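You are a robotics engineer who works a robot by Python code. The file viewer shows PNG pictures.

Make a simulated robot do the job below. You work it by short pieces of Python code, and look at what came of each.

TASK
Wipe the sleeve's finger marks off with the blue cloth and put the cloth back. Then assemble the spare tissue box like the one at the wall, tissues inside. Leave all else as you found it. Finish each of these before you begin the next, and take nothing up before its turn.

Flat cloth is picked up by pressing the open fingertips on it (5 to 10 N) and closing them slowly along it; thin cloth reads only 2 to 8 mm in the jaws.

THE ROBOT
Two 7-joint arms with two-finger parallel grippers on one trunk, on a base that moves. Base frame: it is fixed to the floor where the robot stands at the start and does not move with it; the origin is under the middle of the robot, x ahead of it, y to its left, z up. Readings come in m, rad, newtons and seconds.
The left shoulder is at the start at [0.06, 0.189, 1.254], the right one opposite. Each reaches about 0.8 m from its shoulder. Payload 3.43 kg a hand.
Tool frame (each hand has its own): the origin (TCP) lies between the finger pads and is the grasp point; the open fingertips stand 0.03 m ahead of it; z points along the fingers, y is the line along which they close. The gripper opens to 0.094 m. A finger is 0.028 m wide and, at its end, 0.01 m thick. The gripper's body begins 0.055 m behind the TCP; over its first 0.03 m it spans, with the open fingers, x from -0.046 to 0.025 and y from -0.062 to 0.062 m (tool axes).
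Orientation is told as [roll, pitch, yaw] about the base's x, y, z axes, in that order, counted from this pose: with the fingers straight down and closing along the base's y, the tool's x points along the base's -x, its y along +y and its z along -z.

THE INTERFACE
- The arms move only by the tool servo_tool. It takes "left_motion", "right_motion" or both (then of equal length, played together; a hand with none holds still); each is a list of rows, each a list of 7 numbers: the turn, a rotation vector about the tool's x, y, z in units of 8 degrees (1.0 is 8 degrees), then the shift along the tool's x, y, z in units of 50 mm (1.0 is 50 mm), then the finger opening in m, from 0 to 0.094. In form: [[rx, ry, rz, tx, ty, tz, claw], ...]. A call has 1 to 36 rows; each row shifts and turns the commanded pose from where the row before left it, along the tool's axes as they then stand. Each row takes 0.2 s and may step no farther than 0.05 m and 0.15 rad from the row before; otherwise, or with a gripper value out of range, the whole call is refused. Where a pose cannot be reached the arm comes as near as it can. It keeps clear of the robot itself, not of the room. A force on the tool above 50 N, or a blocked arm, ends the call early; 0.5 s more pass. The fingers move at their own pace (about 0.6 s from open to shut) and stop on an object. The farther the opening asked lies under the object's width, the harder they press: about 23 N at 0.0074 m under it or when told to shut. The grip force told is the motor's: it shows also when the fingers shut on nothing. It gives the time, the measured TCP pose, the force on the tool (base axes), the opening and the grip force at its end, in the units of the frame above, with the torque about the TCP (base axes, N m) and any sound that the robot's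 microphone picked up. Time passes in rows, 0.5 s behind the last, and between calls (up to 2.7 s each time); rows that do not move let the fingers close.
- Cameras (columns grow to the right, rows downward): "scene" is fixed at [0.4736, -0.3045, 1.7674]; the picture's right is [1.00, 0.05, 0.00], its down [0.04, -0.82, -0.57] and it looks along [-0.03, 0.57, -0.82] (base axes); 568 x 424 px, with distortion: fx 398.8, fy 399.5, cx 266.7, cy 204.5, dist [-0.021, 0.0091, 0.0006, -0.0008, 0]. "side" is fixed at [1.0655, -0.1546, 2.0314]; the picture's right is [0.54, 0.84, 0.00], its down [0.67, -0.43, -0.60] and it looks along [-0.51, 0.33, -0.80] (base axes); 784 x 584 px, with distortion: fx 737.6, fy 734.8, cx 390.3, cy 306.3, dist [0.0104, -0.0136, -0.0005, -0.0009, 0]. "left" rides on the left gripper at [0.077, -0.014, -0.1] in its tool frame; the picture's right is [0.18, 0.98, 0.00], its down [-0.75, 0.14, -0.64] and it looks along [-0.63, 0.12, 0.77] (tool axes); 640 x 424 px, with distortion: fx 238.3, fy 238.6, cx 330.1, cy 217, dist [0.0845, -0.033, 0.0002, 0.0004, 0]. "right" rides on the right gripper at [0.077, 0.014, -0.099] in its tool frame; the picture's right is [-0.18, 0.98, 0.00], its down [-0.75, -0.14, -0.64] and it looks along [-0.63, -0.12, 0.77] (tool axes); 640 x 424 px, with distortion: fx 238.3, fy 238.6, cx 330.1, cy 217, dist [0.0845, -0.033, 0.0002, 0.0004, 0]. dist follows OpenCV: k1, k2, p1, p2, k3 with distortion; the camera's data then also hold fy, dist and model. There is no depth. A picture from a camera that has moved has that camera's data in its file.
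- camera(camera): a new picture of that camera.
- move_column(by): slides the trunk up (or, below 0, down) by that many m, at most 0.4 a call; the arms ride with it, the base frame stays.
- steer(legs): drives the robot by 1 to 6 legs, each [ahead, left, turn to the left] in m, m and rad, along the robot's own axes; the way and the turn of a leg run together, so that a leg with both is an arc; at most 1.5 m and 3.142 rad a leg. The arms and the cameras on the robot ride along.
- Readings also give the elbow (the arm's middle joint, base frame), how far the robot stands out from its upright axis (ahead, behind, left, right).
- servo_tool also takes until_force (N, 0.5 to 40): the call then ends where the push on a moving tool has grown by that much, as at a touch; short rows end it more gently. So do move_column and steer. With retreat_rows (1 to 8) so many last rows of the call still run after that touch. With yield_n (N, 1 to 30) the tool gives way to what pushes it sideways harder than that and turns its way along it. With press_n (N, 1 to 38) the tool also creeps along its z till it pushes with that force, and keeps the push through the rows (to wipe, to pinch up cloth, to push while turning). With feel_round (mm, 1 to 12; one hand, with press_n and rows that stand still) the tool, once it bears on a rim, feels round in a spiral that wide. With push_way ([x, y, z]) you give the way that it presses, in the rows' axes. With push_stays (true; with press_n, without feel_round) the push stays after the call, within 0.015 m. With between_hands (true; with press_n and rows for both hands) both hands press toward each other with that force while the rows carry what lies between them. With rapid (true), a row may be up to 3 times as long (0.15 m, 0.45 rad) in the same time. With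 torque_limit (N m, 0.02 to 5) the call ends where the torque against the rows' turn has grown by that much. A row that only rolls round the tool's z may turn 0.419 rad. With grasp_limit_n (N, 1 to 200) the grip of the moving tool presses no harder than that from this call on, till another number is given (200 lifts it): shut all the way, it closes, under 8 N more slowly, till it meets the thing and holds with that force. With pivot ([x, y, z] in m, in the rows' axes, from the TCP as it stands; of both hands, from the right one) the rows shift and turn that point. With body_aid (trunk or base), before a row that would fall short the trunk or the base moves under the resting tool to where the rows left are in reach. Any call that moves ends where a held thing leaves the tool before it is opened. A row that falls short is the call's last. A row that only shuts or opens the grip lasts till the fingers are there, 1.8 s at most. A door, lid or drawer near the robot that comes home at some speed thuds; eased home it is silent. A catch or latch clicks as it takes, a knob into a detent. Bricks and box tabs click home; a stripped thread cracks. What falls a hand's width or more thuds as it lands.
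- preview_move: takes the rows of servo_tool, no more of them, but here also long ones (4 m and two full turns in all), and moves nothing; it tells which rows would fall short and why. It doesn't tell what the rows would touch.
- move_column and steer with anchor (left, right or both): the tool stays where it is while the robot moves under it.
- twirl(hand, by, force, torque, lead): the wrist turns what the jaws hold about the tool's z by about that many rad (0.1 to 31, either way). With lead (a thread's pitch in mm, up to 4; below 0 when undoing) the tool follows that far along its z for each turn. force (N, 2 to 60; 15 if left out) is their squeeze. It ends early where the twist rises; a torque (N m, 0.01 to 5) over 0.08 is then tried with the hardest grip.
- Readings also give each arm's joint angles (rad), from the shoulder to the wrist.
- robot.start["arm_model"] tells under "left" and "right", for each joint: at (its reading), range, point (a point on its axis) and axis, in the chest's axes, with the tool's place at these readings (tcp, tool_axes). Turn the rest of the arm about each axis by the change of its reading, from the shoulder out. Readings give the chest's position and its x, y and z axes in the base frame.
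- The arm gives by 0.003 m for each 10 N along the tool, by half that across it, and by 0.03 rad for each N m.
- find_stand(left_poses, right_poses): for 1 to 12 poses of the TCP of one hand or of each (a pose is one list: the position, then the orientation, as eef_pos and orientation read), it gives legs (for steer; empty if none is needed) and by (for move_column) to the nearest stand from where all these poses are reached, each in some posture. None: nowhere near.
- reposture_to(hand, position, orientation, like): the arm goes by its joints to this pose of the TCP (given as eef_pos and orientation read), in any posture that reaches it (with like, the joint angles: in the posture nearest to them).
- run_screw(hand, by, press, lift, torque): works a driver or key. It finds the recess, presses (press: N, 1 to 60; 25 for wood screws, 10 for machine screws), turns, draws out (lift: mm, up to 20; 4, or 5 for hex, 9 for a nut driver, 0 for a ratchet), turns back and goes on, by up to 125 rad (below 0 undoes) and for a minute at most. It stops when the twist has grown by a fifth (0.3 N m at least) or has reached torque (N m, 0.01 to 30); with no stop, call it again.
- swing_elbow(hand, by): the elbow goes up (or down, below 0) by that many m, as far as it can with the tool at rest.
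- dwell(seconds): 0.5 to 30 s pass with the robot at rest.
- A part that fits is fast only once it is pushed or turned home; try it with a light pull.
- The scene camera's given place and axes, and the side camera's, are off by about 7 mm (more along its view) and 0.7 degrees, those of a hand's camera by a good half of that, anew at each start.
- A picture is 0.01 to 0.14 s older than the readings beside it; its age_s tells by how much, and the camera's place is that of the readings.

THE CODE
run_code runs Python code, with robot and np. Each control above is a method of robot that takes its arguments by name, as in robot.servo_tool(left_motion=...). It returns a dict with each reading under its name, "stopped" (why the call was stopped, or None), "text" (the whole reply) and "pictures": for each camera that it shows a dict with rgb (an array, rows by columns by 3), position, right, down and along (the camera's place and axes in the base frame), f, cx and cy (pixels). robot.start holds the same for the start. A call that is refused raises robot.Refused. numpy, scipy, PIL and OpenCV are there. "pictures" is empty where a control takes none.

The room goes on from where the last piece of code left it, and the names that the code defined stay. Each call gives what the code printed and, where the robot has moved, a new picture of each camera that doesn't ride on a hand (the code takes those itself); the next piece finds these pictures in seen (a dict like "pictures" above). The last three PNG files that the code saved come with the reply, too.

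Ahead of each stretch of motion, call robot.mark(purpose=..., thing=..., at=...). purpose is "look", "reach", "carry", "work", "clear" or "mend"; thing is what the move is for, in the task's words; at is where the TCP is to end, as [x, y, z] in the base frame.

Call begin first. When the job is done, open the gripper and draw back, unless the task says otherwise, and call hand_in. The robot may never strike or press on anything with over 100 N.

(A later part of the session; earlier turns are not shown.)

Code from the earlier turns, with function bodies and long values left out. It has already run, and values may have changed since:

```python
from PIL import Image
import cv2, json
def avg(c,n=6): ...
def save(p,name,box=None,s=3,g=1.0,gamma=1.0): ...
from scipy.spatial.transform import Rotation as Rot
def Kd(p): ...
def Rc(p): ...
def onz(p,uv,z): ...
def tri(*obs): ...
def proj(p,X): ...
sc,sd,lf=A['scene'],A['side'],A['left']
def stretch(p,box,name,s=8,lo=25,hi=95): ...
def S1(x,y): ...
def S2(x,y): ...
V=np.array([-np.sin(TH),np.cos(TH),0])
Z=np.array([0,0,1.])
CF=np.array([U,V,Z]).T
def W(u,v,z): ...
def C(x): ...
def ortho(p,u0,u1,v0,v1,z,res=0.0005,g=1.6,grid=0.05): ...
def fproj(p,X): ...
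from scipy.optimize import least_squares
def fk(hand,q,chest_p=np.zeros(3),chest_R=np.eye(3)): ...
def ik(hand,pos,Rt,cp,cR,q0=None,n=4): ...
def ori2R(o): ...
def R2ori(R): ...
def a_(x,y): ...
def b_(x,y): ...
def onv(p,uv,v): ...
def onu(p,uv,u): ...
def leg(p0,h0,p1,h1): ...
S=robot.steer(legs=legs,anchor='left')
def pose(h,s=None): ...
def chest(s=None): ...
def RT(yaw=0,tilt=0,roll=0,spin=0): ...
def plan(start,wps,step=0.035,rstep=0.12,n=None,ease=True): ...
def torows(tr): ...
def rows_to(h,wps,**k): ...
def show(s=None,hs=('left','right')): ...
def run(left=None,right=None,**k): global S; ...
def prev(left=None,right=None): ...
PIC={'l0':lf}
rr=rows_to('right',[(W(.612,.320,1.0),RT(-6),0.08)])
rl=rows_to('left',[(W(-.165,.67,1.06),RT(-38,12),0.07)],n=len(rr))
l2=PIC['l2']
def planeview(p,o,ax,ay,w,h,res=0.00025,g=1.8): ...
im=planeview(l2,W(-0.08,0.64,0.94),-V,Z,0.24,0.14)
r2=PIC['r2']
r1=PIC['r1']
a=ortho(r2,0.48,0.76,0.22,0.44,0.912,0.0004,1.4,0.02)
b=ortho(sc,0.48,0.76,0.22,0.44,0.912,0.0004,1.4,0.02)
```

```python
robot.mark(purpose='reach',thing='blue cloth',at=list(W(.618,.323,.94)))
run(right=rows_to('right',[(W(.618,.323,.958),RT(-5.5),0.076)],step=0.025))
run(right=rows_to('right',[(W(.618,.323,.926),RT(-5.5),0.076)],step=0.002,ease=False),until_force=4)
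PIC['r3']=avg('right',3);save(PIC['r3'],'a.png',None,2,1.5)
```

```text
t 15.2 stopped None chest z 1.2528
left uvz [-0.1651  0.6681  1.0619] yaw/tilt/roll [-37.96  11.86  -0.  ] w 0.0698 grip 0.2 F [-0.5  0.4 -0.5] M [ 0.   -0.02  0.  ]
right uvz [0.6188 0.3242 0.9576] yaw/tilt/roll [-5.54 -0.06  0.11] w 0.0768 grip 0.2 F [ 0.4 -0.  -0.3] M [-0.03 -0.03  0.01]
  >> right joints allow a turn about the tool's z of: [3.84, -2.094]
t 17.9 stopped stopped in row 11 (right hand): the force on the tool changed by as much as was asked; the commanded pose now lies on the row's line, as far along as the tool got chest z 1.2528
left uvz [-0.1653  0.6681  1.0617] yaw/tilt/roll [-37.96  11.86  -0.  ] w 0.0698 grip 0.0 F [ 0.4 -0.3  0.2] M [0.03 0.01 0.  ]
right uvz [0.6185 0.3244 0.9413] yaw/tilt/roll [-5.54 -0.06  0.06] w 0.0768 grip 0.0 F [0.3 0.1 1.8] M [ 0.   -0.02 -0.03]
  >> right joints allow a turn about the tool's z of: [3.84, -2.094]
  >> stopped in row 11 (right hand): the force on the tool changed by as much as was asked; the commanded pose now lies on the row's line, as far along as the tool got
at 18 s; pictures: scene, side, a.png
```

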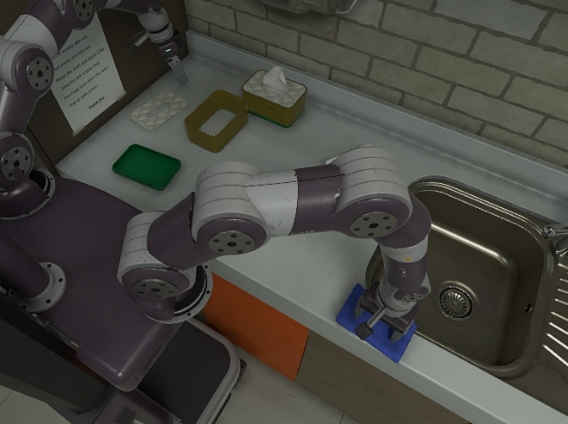

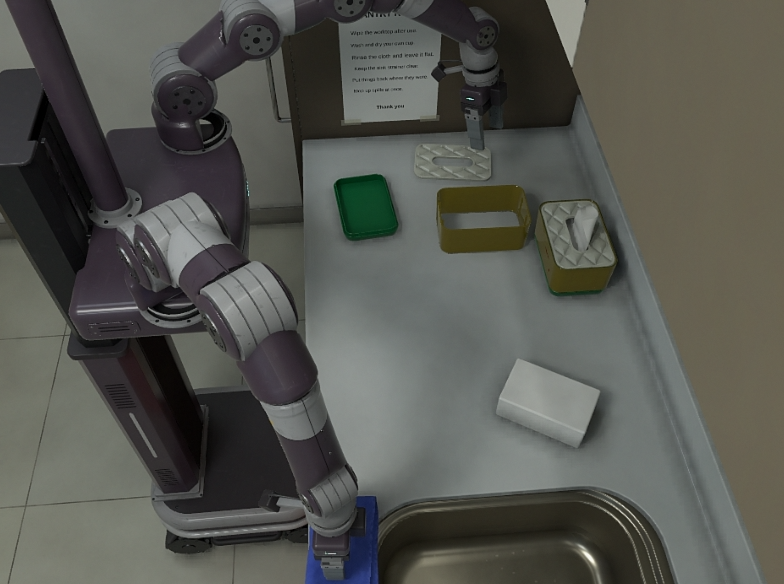

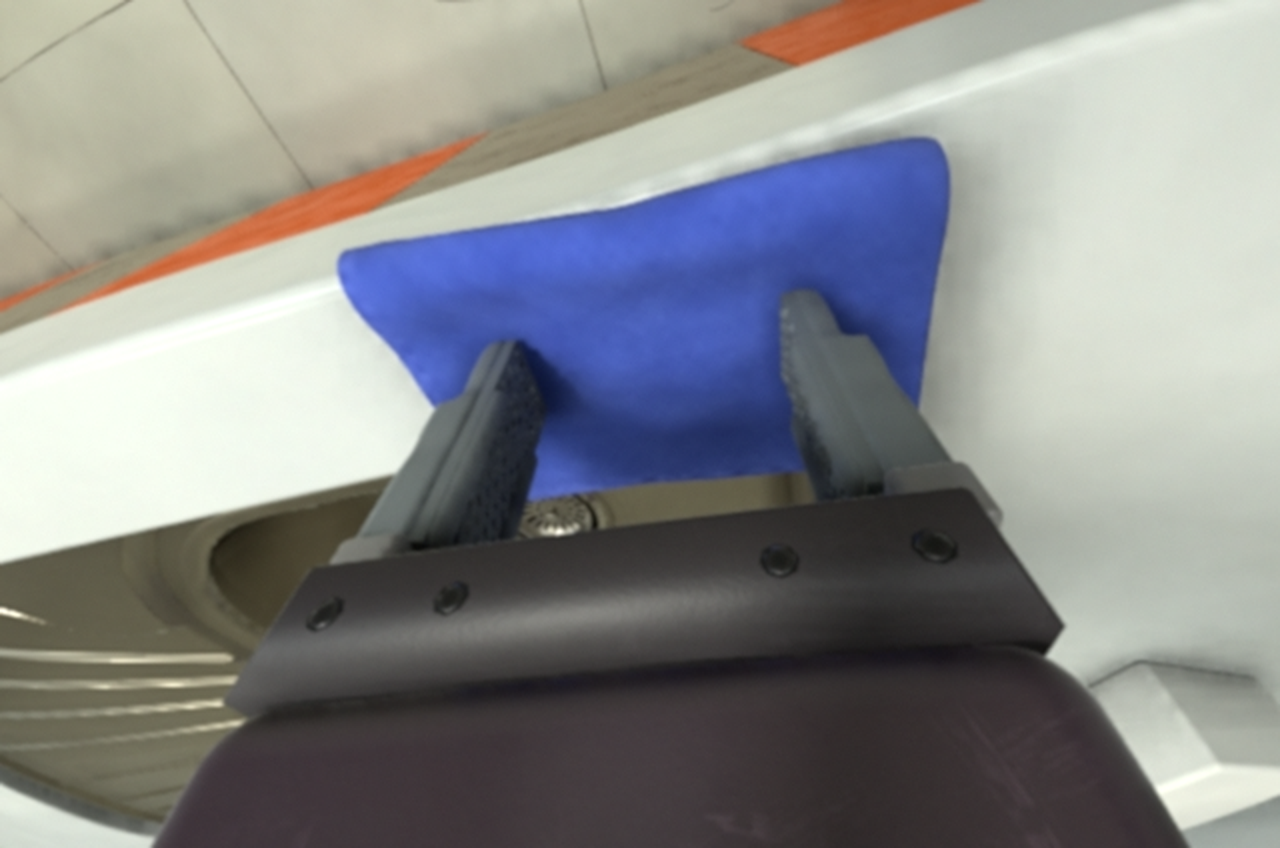

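```python
def still(w,n=1): return [[0,0,0,0,0,0,float(w)] for _ in range(n)]
robot.mark(purpose='reach',thing='blue cloth',at=list(W(.618,.323,.938)))
rows=still(0.076,5)+[still(w)[0] for w in np.linspace(0.071,0.0,15)]+still(0,1)
run(right=rows,press_n=7)
PIC['r4']=avg('right',3);save(PIC['r4'],'a.png',None,2,1.5)
```

```text
t 24.1 stopped None chest z 1.253
left uvz [-0.1659  0.6694  1.0621] yaw/tilt/roll [-37.85  11.86   0.  ] w 0.0698 grip 0.0 F [ 0.5 -0.5 -0.1] M [0.   0.01 0.05]
right uvz [0.6188 0.3241 0.9387] yaw/tilt/roll [-5.36  0.17 -0.06] w 0.0157 grip 21.1 F [-0.5  0.4  7.7] M [ 0.    0.   -0.05]
  >> left_mean force: [-0.03, -0.01, 0.01]
  >> right_mean force: [0.07, -0.06, 6.69]
  >> right joints allow a turn about the tool's z of: [3.84, -2.094]
at 24 s; pictures: scene, side, a.png
```

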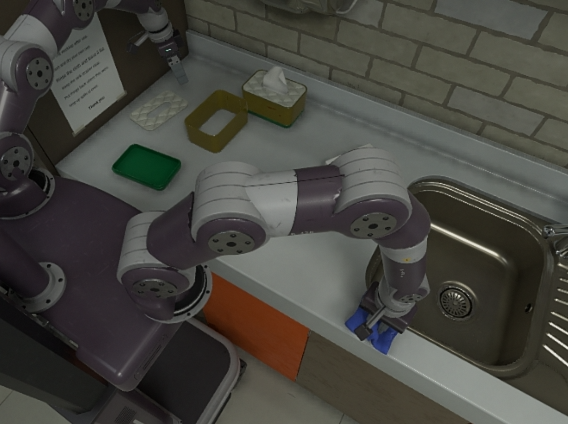

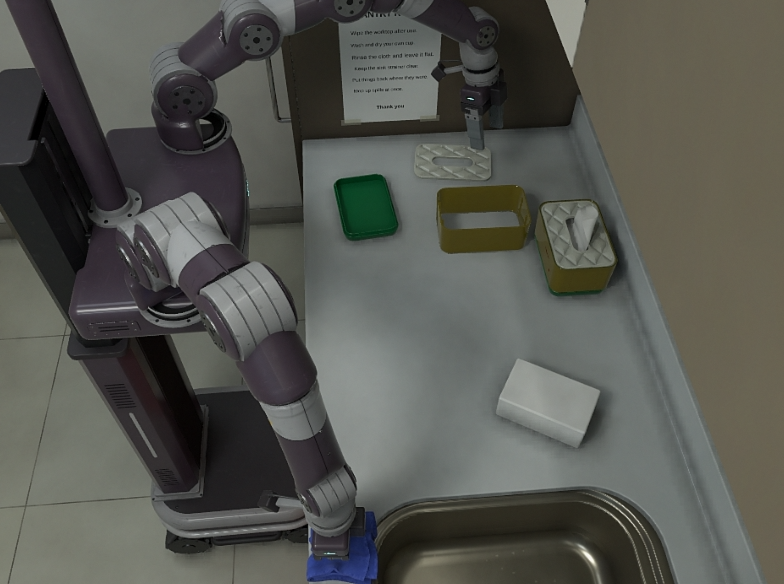

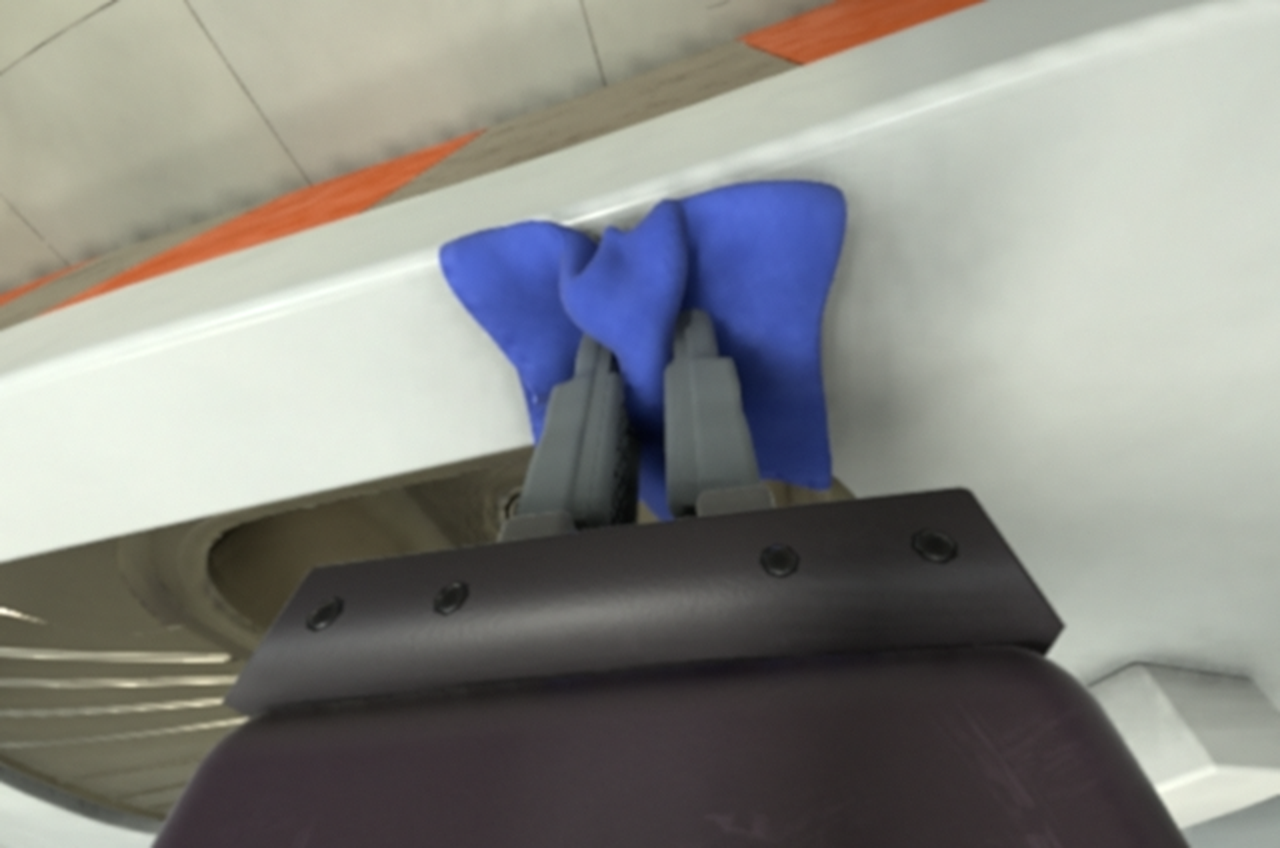

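```python
from scipy.ndimage import map_coordinates, gaussian_filter1d
ZC=0.900
def rrect(L,Wd,r,ns=(14,9,5)):
    pts=[];a=L/2-r;b=Wd/2-r
    cs=[(a,b),(-a,b),(-a,-b),(a,-b)]
    for i in range(4):
        c=np.array(cs[i]);c2=np.array(cs[(i+1)%4])
        for t in np.arange(ns[2])/ns[2]:
            an=(i+t)*np.pi/2;pts.append(c+r*np.array([np.cos(an),np.sin(an)]))
        an=(i+1)*np.pi/2;n=r*np.array([np.cos(an),np.sin(an)]);m=ns[i%2]
        for t in np.arange(m)/m: pts.append(c+(c2-c)*t+n)
    return np.array(pts)
def place(xy,z,u,v,a):
    c,s=np.cos(a),np.sin(a)
    return np.c_[u+c*xy[:,0]-s*xy[:,1],v+s*xy[:,0]+c*xy[:,1],np.full(len(xy),z)]@CF.T
PR={'zc':(0.900,0.002),'sL':(0.175,0.005),'sW':(0.116,0.005),'sr':(0.018,0.004),'st':(0.0025,0.0006),'sh':(0.072,0.005),'su':(-0.021,0.02),'sv':(0.64,0.02),'sa':(np.pi/2,0.1),
    'tu':(-0.105,0.02),'tv':(0.41,0.02),'ta':(0.09,0.1),'th1':(0.011,0.003),'th2':(0.021,0.004),'tin':(0.003,0.0007),'tL':(0.175,0.005),'tW':(0.116,0.005),
    'lu':(-0.235,0.02),'lv':(0.61,0.02),'la':(np.radians(82),0.1),'lL':(0.168,0.005),'lW':(0.109,0.005),'lr':(0.015,0.003),'lh':(0.004,0.002),'kL':(0.085,0.01),'kW':(0.028,0.005)}
for c in ['scene','side','left','right']:
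    k=1 if c in('scene','side') else .55
    for i in range(3): PR[c+'p%d'%i]=(0,(0.005 if i<2 else 0.008)*k);PR[c+'r%d'%i]=(0,0.009*k)
X={k:v[0] for k,v in PR.items()}
def camof(n): return 'scene' if n.startswith('sc') else 'side' if n.startswith('sd') else 'left' if n[0]=='l' else 'right'
def cal(n,x=None):
    x=x or X;p=dict(PIC[n]);c=camof(n);R=Rc(p)
    dp=np.array([x[c+'p%d'%i]+x.get(n+'_p%d'%i,0) for i in range(3)]);dr=np.array([x[c+'r%d'%i]+x.get(n+'_r%d'%i,0) for i in range(3)])
    p['position']=p['position']+R@dp;R=R@Rot.from_rotvec(dr).as_matrix()
    p['right'],p['down'],p['along']=R.T;return p
def m_sleeve(x,pre='s'):
    o=rrect(x['sL'],x['sW'],x['sr']);i=rrect(x['sL']-2*x['st'],x['sW']-2*x['st'],x['sr']-x['st']);q=(x[pre+'u'],x[pre+'v'],x[pre+'a']);z=x.get(pre+'z',x['zc'])
    return [place(o,z,*q),place(o,z+x['sh'],*q),place(i,z+x['sh'],*q),place(i,z,*q)],False
def m_tray(x,pre='t'):
    o=rrect(x['tL'],x['tW'],x['sr']);i=rrect(x['tL']-2*x['tin'],x['tW']-2*x['tin'],x['sr']-x['tin']);q=(x[pre+'u'],x[pre+'v'],x[pre+'a']);z=x['zc']
    return [place(o,z,*q),place(o,z+x['th1'],*q),place(i,z+x['th1'],*q),place(i,z+x['th2'],*q)],True
def m_lid(x,pre='l'):
    o=rrect(x['lL'],x['lW'],x['lr']);i=rrect(x['kL'],x['kW'],x['kW']/2-1e-4);q=(x[pre+'u'],x[pre+'v'],x[pre+'a']);z=x['zc']
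    return [place(o,z,*q),place(o,z+x['lh'],*q),place(i,z+x['lh'],*q),place(i,z,*q)],False
FEAT={'s':(lambda a:(a[...,0]+a[...,1])/2-a[...,2],10),'t':(lambda a:-a[...,0],25),'l':(lambda a:a[...,0]+a[...,1]-1.75*a[...,2],14)}
def measure(n,mf,kind,rad=5,excl=None):
    p=cal(n);cur,fill=mf(X);px=[fproj(p,c) for c in cur];h,w=p['rgb'].shape[:2];ss=4
    M=np.zeros((h*ss,w*ss),np.uint8);q=lambda a:np.round((np.array(a)+.5)*ss-.5).astype(np.int32)
    N=len(px[0])
    for a,b in zip(px[:-1],px[1:]):
        for j in range(N): cv2.fillPoly(M,[q([a[j],a[(j+1)%N],b[(j+1)%N],b[j]])],1)
    if fill: cv2.fillPoly(M,[q(px[0])],1);cv2.fillPoly(M,[q(px[-1])],1)
    F=FEAT[kind][0](p['rgb'].astype(float));out=[];ts=np.arange(-rad-2,rad+2.01,0.25);G=p['rgb'].astype(float)
    for ci,a in enumerate(px):
        for j in range(N):
            if not(rad<a[j,0]<w-rad and rad<a[j,1]<h-rad):continue
            t=a[(j+1)%N]-a[j-1]
            if np.linalg.norm(t)<0.3: continue
            t/=np.linalg.norm(t);nr=np.array([t[1],-t[0]])
            g=lambda d:M[tuple(np.clip(q(a[j]+d*nr),0,[w*ss-1,h*ss-1])[::-1])]
            if g(.45)==g(-.45):continue
            if g(.45): nr=-nr
            if g(1.5) or g(2.5): continue
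            if excl is not None and excl[int(a[j,1]),int(a[j,0])]: continue
            pr=map_coordinates(F,(a[j]+ts[:,None]*nr)[:,::-1].T,order=1,mode='nearest')
            d=-gaussian_filter1d(pr,3,order=1);k=8+np.argmax(d[8:-8])
            if k<=8 or k>=len(ts)-9 or pr[k-8]-pr[k+8]<FEAT[kind][1]:continue
            tt=ts[k]+0.25*0.5*(d[k-1]-d[k+1])/(d[k-1]-2*d[k]+d[k+1]);e=a[j]+tt*nr
            ins=G[int(np.clip(round(e[1]-2*nr[1]),0,h-1)),int(np.clip(round(e[0]-2*nr[0]),0,w-1))]
            if kind=='t' and ins[1]-ins[0]<12: continue
            if kind=='s' and pr[k+8]>14: continue
            out.append((ci*N+j,*e,*nr))
    return np.array(out).reshape(-1,5)
def handmask(n,w):
    p=PIC[n];h=camof(n);M=np.zeros(p['rgb'].shape[:2],np.uint8)
    if h in('scene','side'): return None
    tc=TC[h]
    for s in(1,-1):
        for (z0,z1,t) in[(0.031,-0.008,0.012),(-0.004,-0.056,0.021)]:
            B=np.array([[x,s*(w/2+y),z] for x in(-.016,.016) for y in(-.001,t) for z in(z0,z1)])
            cv2.fillPoly(M,[cv2.convexHull(fproj(tc,B).astype(np.int32))],1)
    cv2.fillPoly(M,[np.array([(158,250),(512,292),(600,424),(30,424)] if h=='left' else[(153,282),(485,242),(620,424),(60,424)])],1)
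    return cv2.dilate(M,np.ones((13,13),np.uint8))
def toolcam(p,h,s=None):
    t,R=pose(h,s);q=dict(p);q['position']=R.T@(p['position']-t)
    for k in('right','down','along'):q[k]=R.T@p[k]
    return q
TC={}
for h in('left','right'):
    r=robot.camera(camera=h);TC[h]=toolcam(r['pictures'][h],h,r if h+'_eef_pos' in r else S);print(h,TC[h]['position'],Rc(TC[h]).T)
PIC['sc0']=sc;PIC['sd0']=sd
WID={'l0':.0941,'l2':.0698,'r1':.0938,'r2':.081,'r3':.0768,'r4':.0157}
def overlay(n,curves,box=None,s=4,pts=None,g=1.6,p=None):
    p=p or cal(n);h,w=p['rgb'].shape[:2];box=box or(0,0,w,h)
    im=cv2.resize(np.clip(p['rgb'][box[1]:box[3],box[0]:box[2]]*g,0,255).astype(np.uint8),None,fx=s,fy=s,interpolation=cv2.INTER_CUBIC)
    f=lambda a:np.round(((a-box[:2]+.5)*s-.5)*8).astype(np.int32)
    for c in curves: cv2.polylines(im,[f(fproj(p,c))],True,(255,0,0),1,cv2.LINE_AA,3)
    if pts is not None:
        for e in pts: cv2.circle(im,tuple(int(v) for v in f(np.array(e))),16,(0,0,255),-1,cv2.LINE_AA,3)
    return im
def fing(w): return [np.array([[x,s*w/2,z] for x,z in[(-.014,-.03),(-.014,.03),(.014,.03),(.014,-.03)]]) for s in(1,-1)]
for n,f in[('l0','a.png'),('r1','b.png')]:
    tc=dict(TC[camof(n)]);tc['rgb']=PIC[n]['rgb']
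    Image.fromarray(overlay(n,fing(WID[n]),(180,125,480,285),5,p=tc,g=2)).save(f)
```

```text
left [ 0.0799 -0.0145 -0.1003] [[ 0.1817  0.9833  0.0016]
 [-0.7553  0.1406 -0.6401]
 [-0.6297  0.1151  0.7682]]
right [ 0.0757  0.0151 -0.1018] [[-0.1838  0.983  -0.0016]
 [-0.7527 -0.1418 -0.6429]
 [-0.6321 -0.1169  0.7659]]
at 24 s; pictures: a.png, b.png
```

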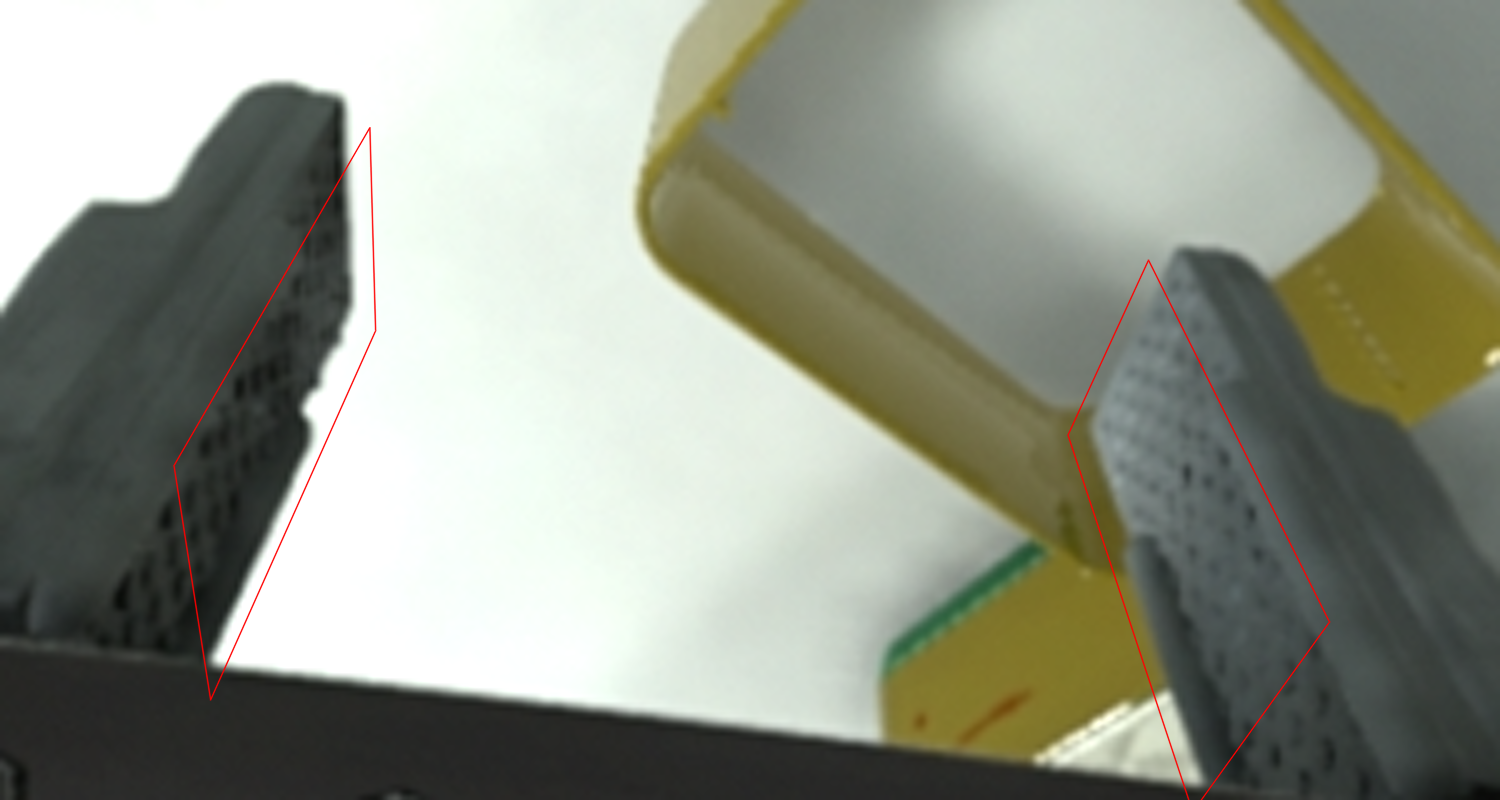

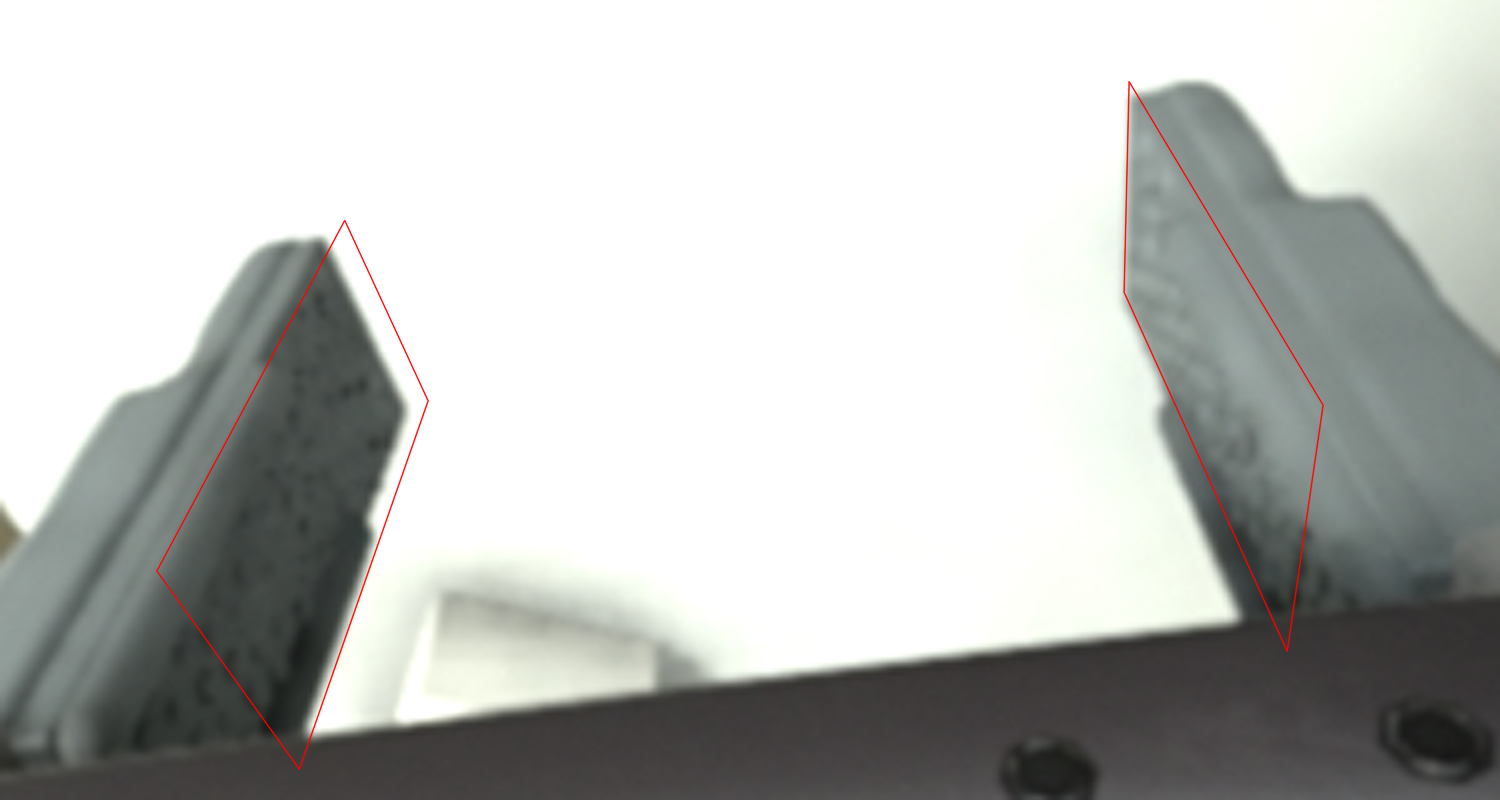

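```python
TC['left']['position']=np.array([.077,-.014,-.1]);TC['right']['position']=np.array([.077,.014,-.099])
PIC['lT']=TC['left'];PIC['rT']=TC['right']
cr=lambda x,y:(180+x/5-.5,125+y/5-.5)
FO={'lT':(np.array([[.014,-.047,.03],[-.014,-.047,.03],[.014,.047,.03],[-.014,.047,.03]]),np.array([cr(344,96),cr(353,305),cr(1180,246),cr(1091,425)])),
    'rT':(np.array([[.014,-.047,.03],[-.014,-.047,.03],[.014,.047,.03],[-.014,.047,.03]]),np.array([cr(326,236),cr(408,410),cr(1129,93),cr(1123,302)]))}
OBS={}
MODELS={'s':(m_sleeve,'s'),'t':(m_tray,'t'),'l':(m_lid,'l')}
USE=[('sc0','s'),('sd0','s'),('l0','s'),('l2','s'),('r1','s'),('sc0','t'),('sd0','t'),('l0','t'),('r1','t'),('sc2','l'),('sd2','l'),('l0','l'),('l2','l')]
# tissue corners: a(-L,+W) b(+L,+W) c(+L,-W) d(-L,-W)
PR.update({'pu':(0.405,.02),'pv':(0.687,.02),'pa':(np.radians(58.6),.1),'pL':(.147,.005),'pW':(.088,.005),'pH':(.048,.005)})
def m_pack(x,pre='p'):
    xy=np.array([[-1,1],[1,1],[1,-1],[-1,-1]])*[x['pL']/2,x['pW']/2];q=(x[pre+'u'],x[pre+'v'],x[pre+'a']);z=x.get(pre+'z',x['zc'])
    return [place(xy,z+x['pH'],*q),place(xy,z,*q)],True
h2=lambda x,y:(x/2-.5,y/2-.5)
PTS=[('sc0','p',0,S1(102,166)),('sc0','p',1,S1(280,93)),('sc0','p',2,S1(359,177)),('sc0','p',3,S1(176,256)),('sc0','p',7,S1(168,305)),
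     ('sd0','p',0,S2(834,98)),('sd0','p',1,S2(1123,212)),('sd0','p',2,S2(1067,362)),('sd0','p',3,S2(767,237)),('sd0','p',7,S2(755,293)),('sd0','p',6,S2(1043,415)),
     ('r2','p',0,h2(1241,673)),('r2','p',3,h2(1126,655)),('r1','p',7,h2(533,486)),('l2','p',7,h2(106,420)),('l2','p',3,h2(56,477)),('l2','p',0,h2(192,563)),('l2','p',4,h2(226,511))]
PTM={'p':m_pack}
def addpic(n,sp=.0008,sr=.0015):
    for i in range(3): PR[n+'_p%d'%i]=(0,sp);PR[n+'_r%d'%i]=(0,sr)
for n in['l0','l2','r1','r2']: addpic(n)
for n in['lT','rT']: addpic(n,.0003,.0015)
EXTRA=[]
def solve(free=None,keys=None,pts=None):
    for k in PR: X.setdefault(k,PR[k][0])
    free=free or list(PR);sg=np.array([PR[k][1] for k in free]);m0=np.array([PR[k][0] for k in free])
    ks=list(OBS) if keys is None else keys;pts=PTS if pts is None else pts
    def f(y,rep=False):
        x=dict(X);x.update(zip(free,m0+y*sg));r=[y];cc={};mm={}
        def c_(n):
            if n not in cc: cc[n]=cal(n,x)
            return cc[n]
        for (n,m) in ks:
            o=OBS[(n,m)]
            if not len(o):continue
            if m not in mm: mm[m]=np.vstack(MODELS[m][0](x)[0])
            e=((fproj(c_(n),mm[m][o[:,0].astype(int)])-o[:,1:3])*o[:,3:5]).sum(1)
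            r.append(np.sign(e)*np.sqrt(np.log1p((e/.6)**2))*.7)
            if rep: print(n,m,len(o),'med',np.median(abs(e)).round(2),end='; ')
        for n,(a,b) in FO.items():
            e=(fproj(c_(n),a)-b).ravel();r.append(e/.6)
            if rep and keys is None: print('\n',n,e.round(1),end='')
        ee=[]
        for n,m,i,uv in pts:
            if m not in mm: mm[m]=np.vstack(PTM[m](x)[0])
            ee.append(fproj(c_(n),mm[m][i])[0]-uv)
        if ee: r.append(np.ravel(ee)/.6)
        if rep and ee: print('\npts',np.abs(ee).max(1).round(1))
        for g in EXTRA: r.append(np.ravel(g(x)))
        return np.concatenate(r)
    s=least_squares(f,(np.array([X[k] for k in free])-m0)/sg,max_nfev=12,diff_step=None)
    X.update(zip(free,m0+s.x*sg));return lambda:f(s.x,True),dict(zip(free,np.sqrt(np.diag(np.linalg.inv(s.jac.T@s.jac)))*sg))
def remeasure(use,rad):
    for n,m in use: OBS[(n,m)]=measure(n,*MODELS[m],rad=rad if n[0]!='s' else min(rad,4),excl=handmask(n,WID.get(n,0)))
for k in PR: X.setdefault(k,PR[k][0])
import time;t0=time.time()
solve(keys=[])
for rad in[8,4,2]:
    remeasure(USE,rad);rep,SG=solve()
rep();print(time.time()-t0)
def pr(keys=None): print({k:(round(float(X[k]),4),round(float(SG.get(k,0)),4)) for k in (keys or X) if '_' not in k})
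pr()
allc=lambda:m_sleeve(X)[0]+m_tray(X)[0]+m_lid(X)[0]+m_pack(X)[0]
op=lambda n:np.vstack([o[:,1:3] for k,o in OBS.items() if k[0]==n])
Image.fromarray(overlay('l2',allc(),(0,0,520,300),3,op('l2'))).save('a.png')
Image.fromarray(overlay('l0',allc(),(190,0,640,280),3,op('l0'))).save('b.png')
Image.fromarray(overlay('sd2',allc(),(320,130,550,270),6,np.vstack([op('sd0'),op('sd2')]))).save('c.png')
```

```text
sc0 s 2 med 1.09; l0 s 83 med 0.52; l2 s 33 med 0.42; l0 t 7 med 0.36; r1 t 10 med 0.2; sc2 l 10 med 0.47; sd2 l 6 med 0.22; l0 l 7 med 0.2; l2 l 35 med 0.16; 
 lT [ 0.5 -1.1  0.8  1.3 -0.5 -0.6  0.3  2.7]
 rT [-1.1 -0.1  0.8  0.8 -0.1 -1.3 -0.  -0.9]
pts [ 3.6  1.6  3.5  1.2  1.4  3.9  2.4  3.1  1.2  0.3  1.8  3.5  1.7  4.4 17.3 13.  18.6 17.3]
8.661547183990479
{'zc': (0.9071, 0.0011), 'sL': (0.1743, 0.002), 'sW': (0.1128, 0.0007), 'sr': (0.0204, 0.0011), 'st': (0.0032, 0.0003), 'sh': (0.0709, 0.0008), 'su': (-0.0265, 0.0008), 'sv': (0.6332, 0.0011), 'sa': (1.5371, 0.0049), 'tu': (-0.1123, 0.0027), 'tv': (0.4154, 0.0044), 'ta': (0.1224, 0.0158), 'th1': (0.0114, 0.0029), 'th2': (0.021, 0.004), 'tin': (0.003, 0.0007), 'tL': (0.1748, 0.005), 'tW': (0.1162, 0.005), 'lu': (-0.2335, 0.001), 'lv': (0.6048, 0.0019), 'la': (1.382, 0.0089), 'lL': (0.165, 0.0033), 'lW': (0.1064, 0.001), 'lr': (0.0142, 0.0019), 'lh': (0.0025, 0.0014), 'kL': (0.091, 0.0034), 'kW': (0.0284, 0.0008), 'scenep0': (-0.0022, 0.0043), 'scener0': (0.0354, 0.0038), 'scenep1': (-0.0044, 0.0043), 'scener1': (0.0077, 0.0036), 'scenep2': (-0.0277, 0.005), 'scener2': (0.0568, 0.0038), 'sidep0': (-0.0067, 0.0045), 'sider0': (0.0286, 0.0027), 'sidep1': (0.0021, 0.0042), 'sider1': (0.0414, 0.0034), 'sidep2': (-0.0349, 0.0054), 'sider2': (0.0948, 0.0052), 'leftp0': (0.0076, 0.0006), 'leftr0': (0.0493, 0.0033),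 'leftp1': (0.0043, 0.0006), 'leftr1': (-0.0528, 0.0025), 'leftp2': (0.0082, 0.0006), 'leftr2': (-0.0216, 0.0023), 'rightp0': (0.0018, 0.0007), 'rightr0': (-0.039, 0.0034), 'rightp1': (-0.0038, 0.0007), 'rightr1': (0.0057, 0.0032), 'rightp2': (0.0018, 0.0006), 'rightr2': (0.0144, 0.0025), 'pu': (0.4103, 0.0016), 'pv': (0.7277, 0.0015), 'pa': (0.8727, 0.0056), 'pL': (0.1518, 0.0009), 'pW': (0.1054, 0.0006), 'pH': (0.0511, 0.0007)}
at 24 s; pictures: a.png, b.png, c.png
```

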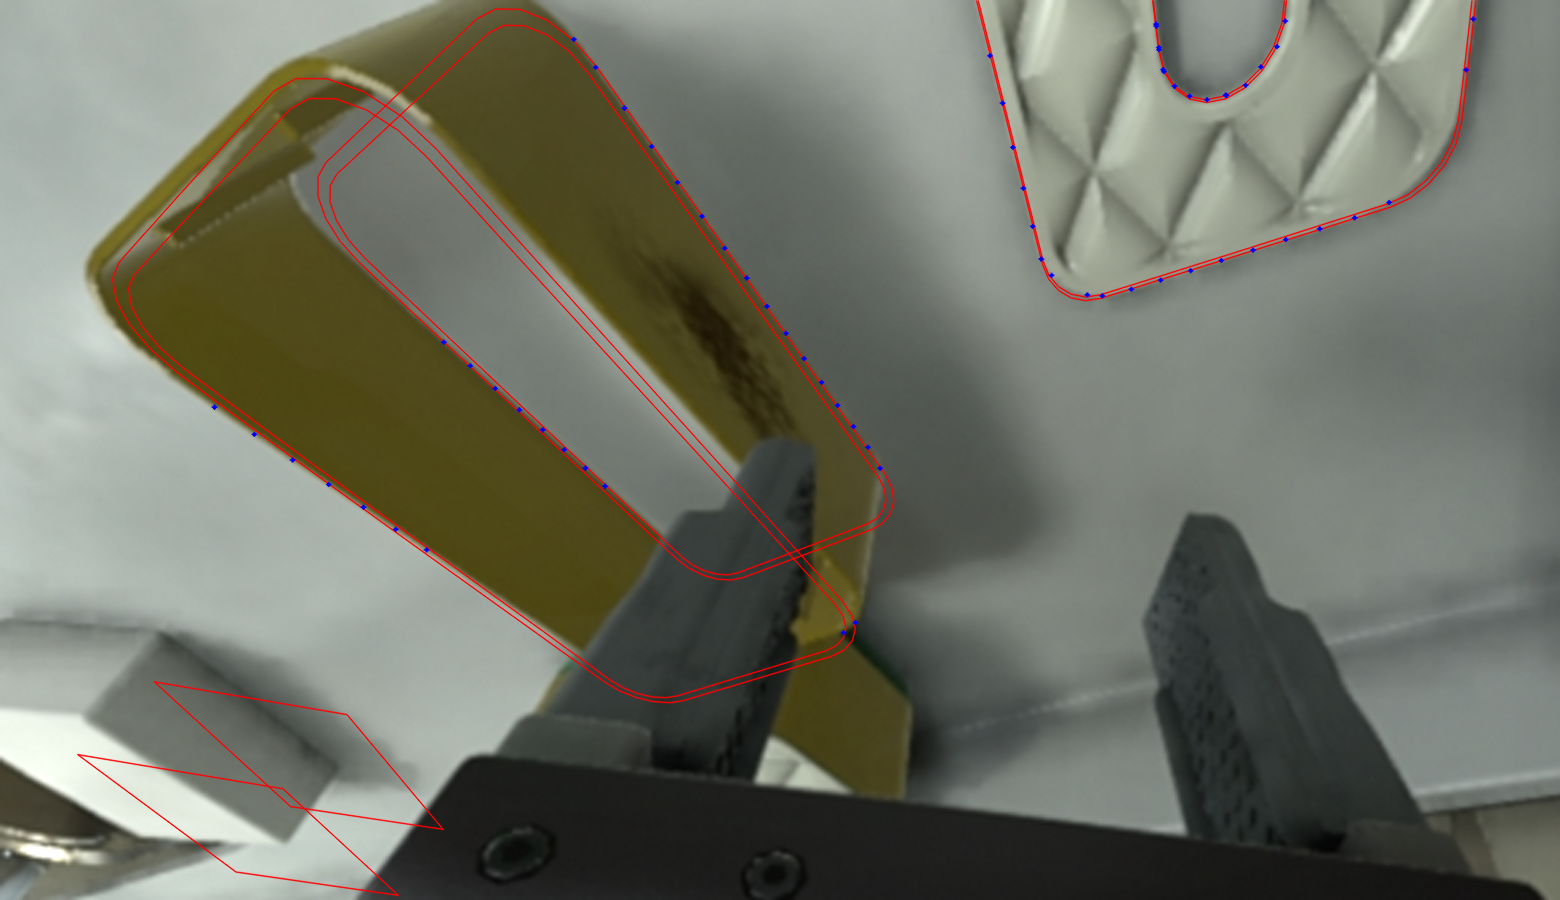

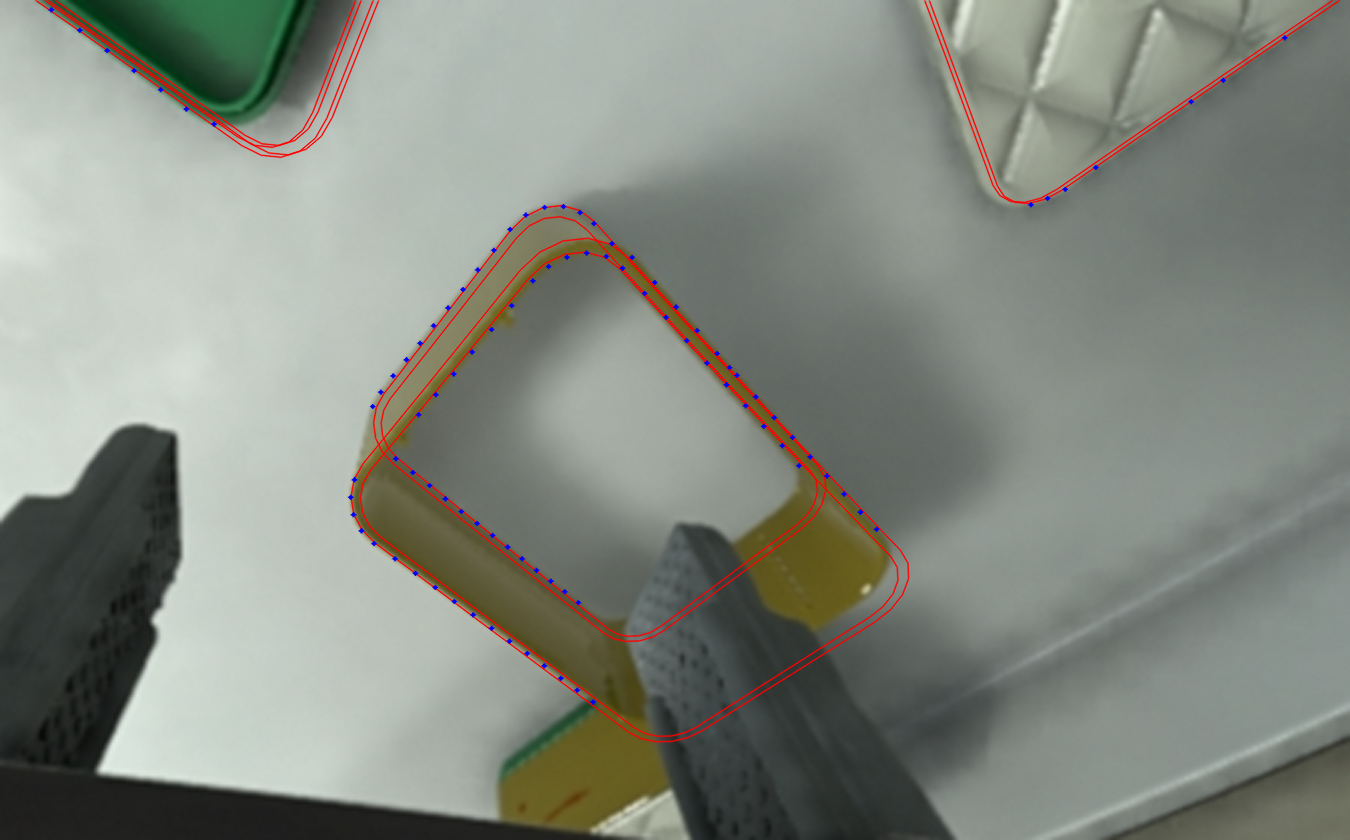

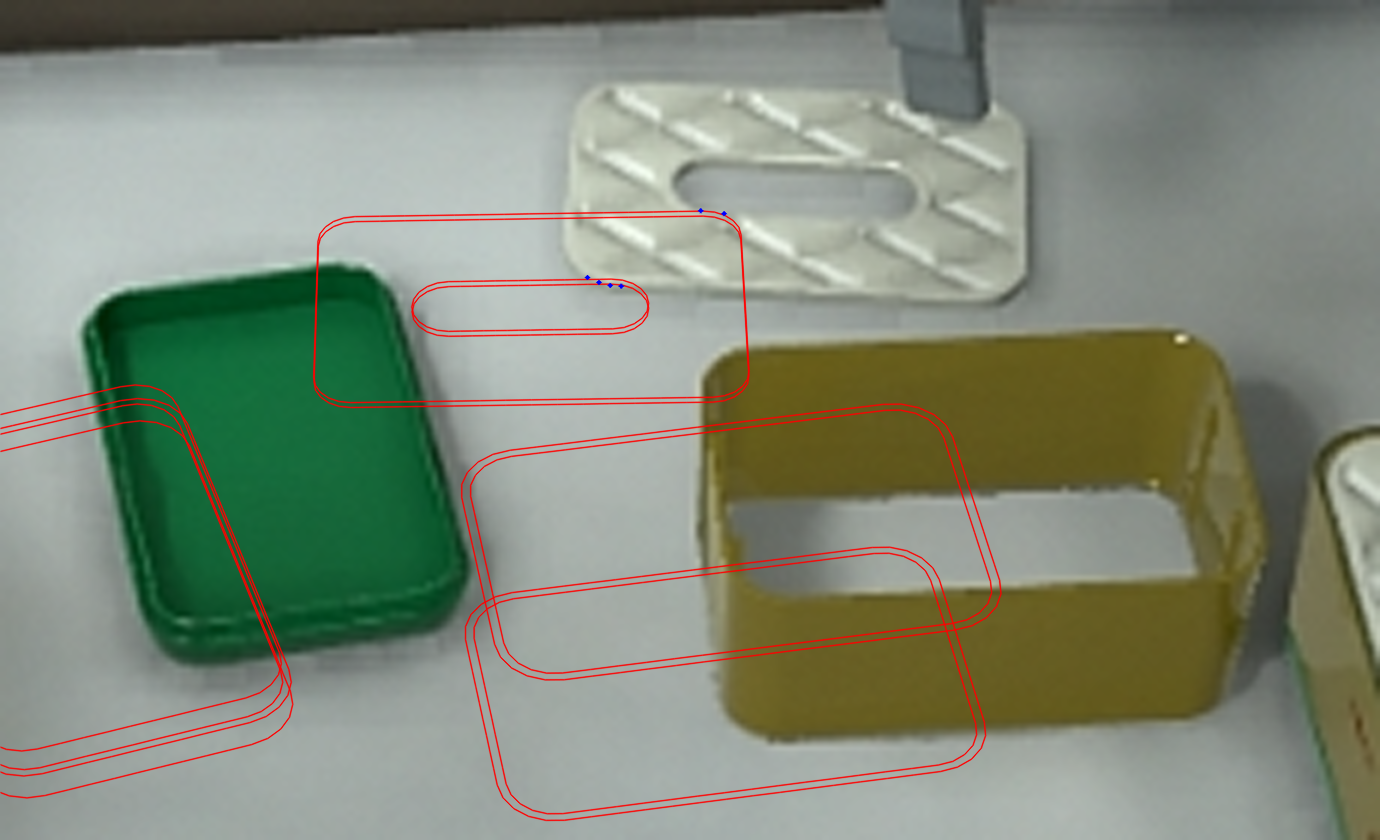

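```python
PTS[-4:]=[('l2','p',4,h2(106,420)),('l2','p',0,h2(56,477)),('l2','p',1,h2(192,563)),('l2','p',5,h2(226,511))]
X.clear();X.update({k:v[0] for k,v in PR.items()});OBS.clear()
rep,SG=solve(keys=[]);rep()
for rad in[8,5,3,2]:
    remeasure(USE,rad);rep,SG=solve()
rep();pr()
Image.fromarray(overlay('l2',allc(),(0,0,520,300),3,op('l2'))).save('a.png')
Image.fromarray(overlay('r1',allc(),(440,0,640,290),4,op('r1'))).save('b.png')
Image.fromarray(overlay('sd2',allc(),(320,130,550,270),6,np.vstack([op('sd0'),op('sd2')]))).save('c.png')
```

```text
pts [0.3 0.4 0.1 0.3 0.8 0.2 0.4 0.1 0.2 0.2 0.3 0.4 0.4 0.2 0.7 0.6 0.9 0.4]
sc0 s 101 med 0.22; sd0 s 114 med 0.52; l0 s 88 med 0.32; l2 s 61 med 0.34; r1 s 14 med 0.25; sc0 t 99 med 0.14; sd0 t 81 med 0.13; l0 t 11 med 0.22; r1 t 34 med 0.19; sc2 l 55 med 0.25; sd2 l 107 med 0.16; l0 l 12 med 0.31; l2 l 42 med 0.14; 
 lT [ 0.3 -0.9  0.2  1.4 -0.2 -1.  -0.4  0.7]
 rT [-0.3 -1.   0.7  0.8 -0.1 -0.2 -0.1  0.6]
pts [0.2 0.4 0.1 0.4 1.  0.3 0.2 0.2 0.5 0.  0.3 0.4 0.3 0.4 0.8 0.5 0.8 0.7]
{'zc': (0.9027, 0.0008), 'sL': (0.1764, 0.0007), 'sW': (0.1178, 0.0005), 'sr': (0.022, 0.0006), 'st': (0.0035, 0.0002), 'sh': (0.0686, 0.0004), 'su': (-0.0234, 0.0007), 'sv': (0.6471, 0.0008), 'sa': (1.5441, 0.0033), 'tu': (-0.1074, 0.0009), 'tv': (0.4149, 0.0008), 'ta': (0.1081, 0.0052), 'th1': (0.0108, 0.0009), 'th2': (0.0148, 0.0012), 'tin': (0.0031, 0.0006), 'tL': (0.1757, 0.0011), 'tW': (0.1136, 0.0006), 'lu': (-0.2356, 0.0009), 'lv': (0.6198, 0.001), 'la': (1.4022, 0.0063), 'lL': (0.1709, 0.0006), 'lW': (0.111, 0.0006), 'lr': (0.0201, 0.0009), 'lh': (0.0023, 0.0006), 'kL': (0.0929, 0.0008), 'kW': (0.0307, 0.0006), 'scenep0': (0.0005, 0.0037), 'scener0': (0.0086, 0.0027), 'scenep1': (0.0003, 0.0031), 'scener1': (0.0026, 0.0031), 'scenep2':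 (0.0005, 0.0028), 'scener2': (0.0013, 0.0022), 'sidep0': (-0.0019, 0.0034), 'sider0': (0.0001, 0.0021), 'sidep1': (-0.0022, 0.0032), 'sider1': (0.0063, 0.0022), 'sidep2': (0.005, 0.0034), 'sider2': (0.0022, 0.0023), 'leftp0': (0.0002, 0.0006), 'leftr0': (0.0006, 0.0026), 'leftp1': (-0.0012, 0.0006), 'leftr1': (-0.0025, 0.0024), 'leftp2': (0.0074, 0.0005), 'leftr2': (-0.0062, 0.002), 'rightp0': (0.0017, 0.0006), 'rightr0': (-0.0029, 0.0032), 'rightp1': (0.0002, 0.0007), 'rightr1': (0.0051, 0.0026), 'rightp2': (0.0016, 0.0006), 'rightr2': (-0.0015, 0.0019), 'pu': (0.4068, 0.0012), 'pv': (0.691, 0.0013), 'pa': (1.0247, 0.0043), 'pL': (0.1476, 0.0007), 'pW': (0.089, 0.0007), 'pH': (0.0533, 0.0007)}
at 24 s; pictures: a.png, b.png, c.png
```

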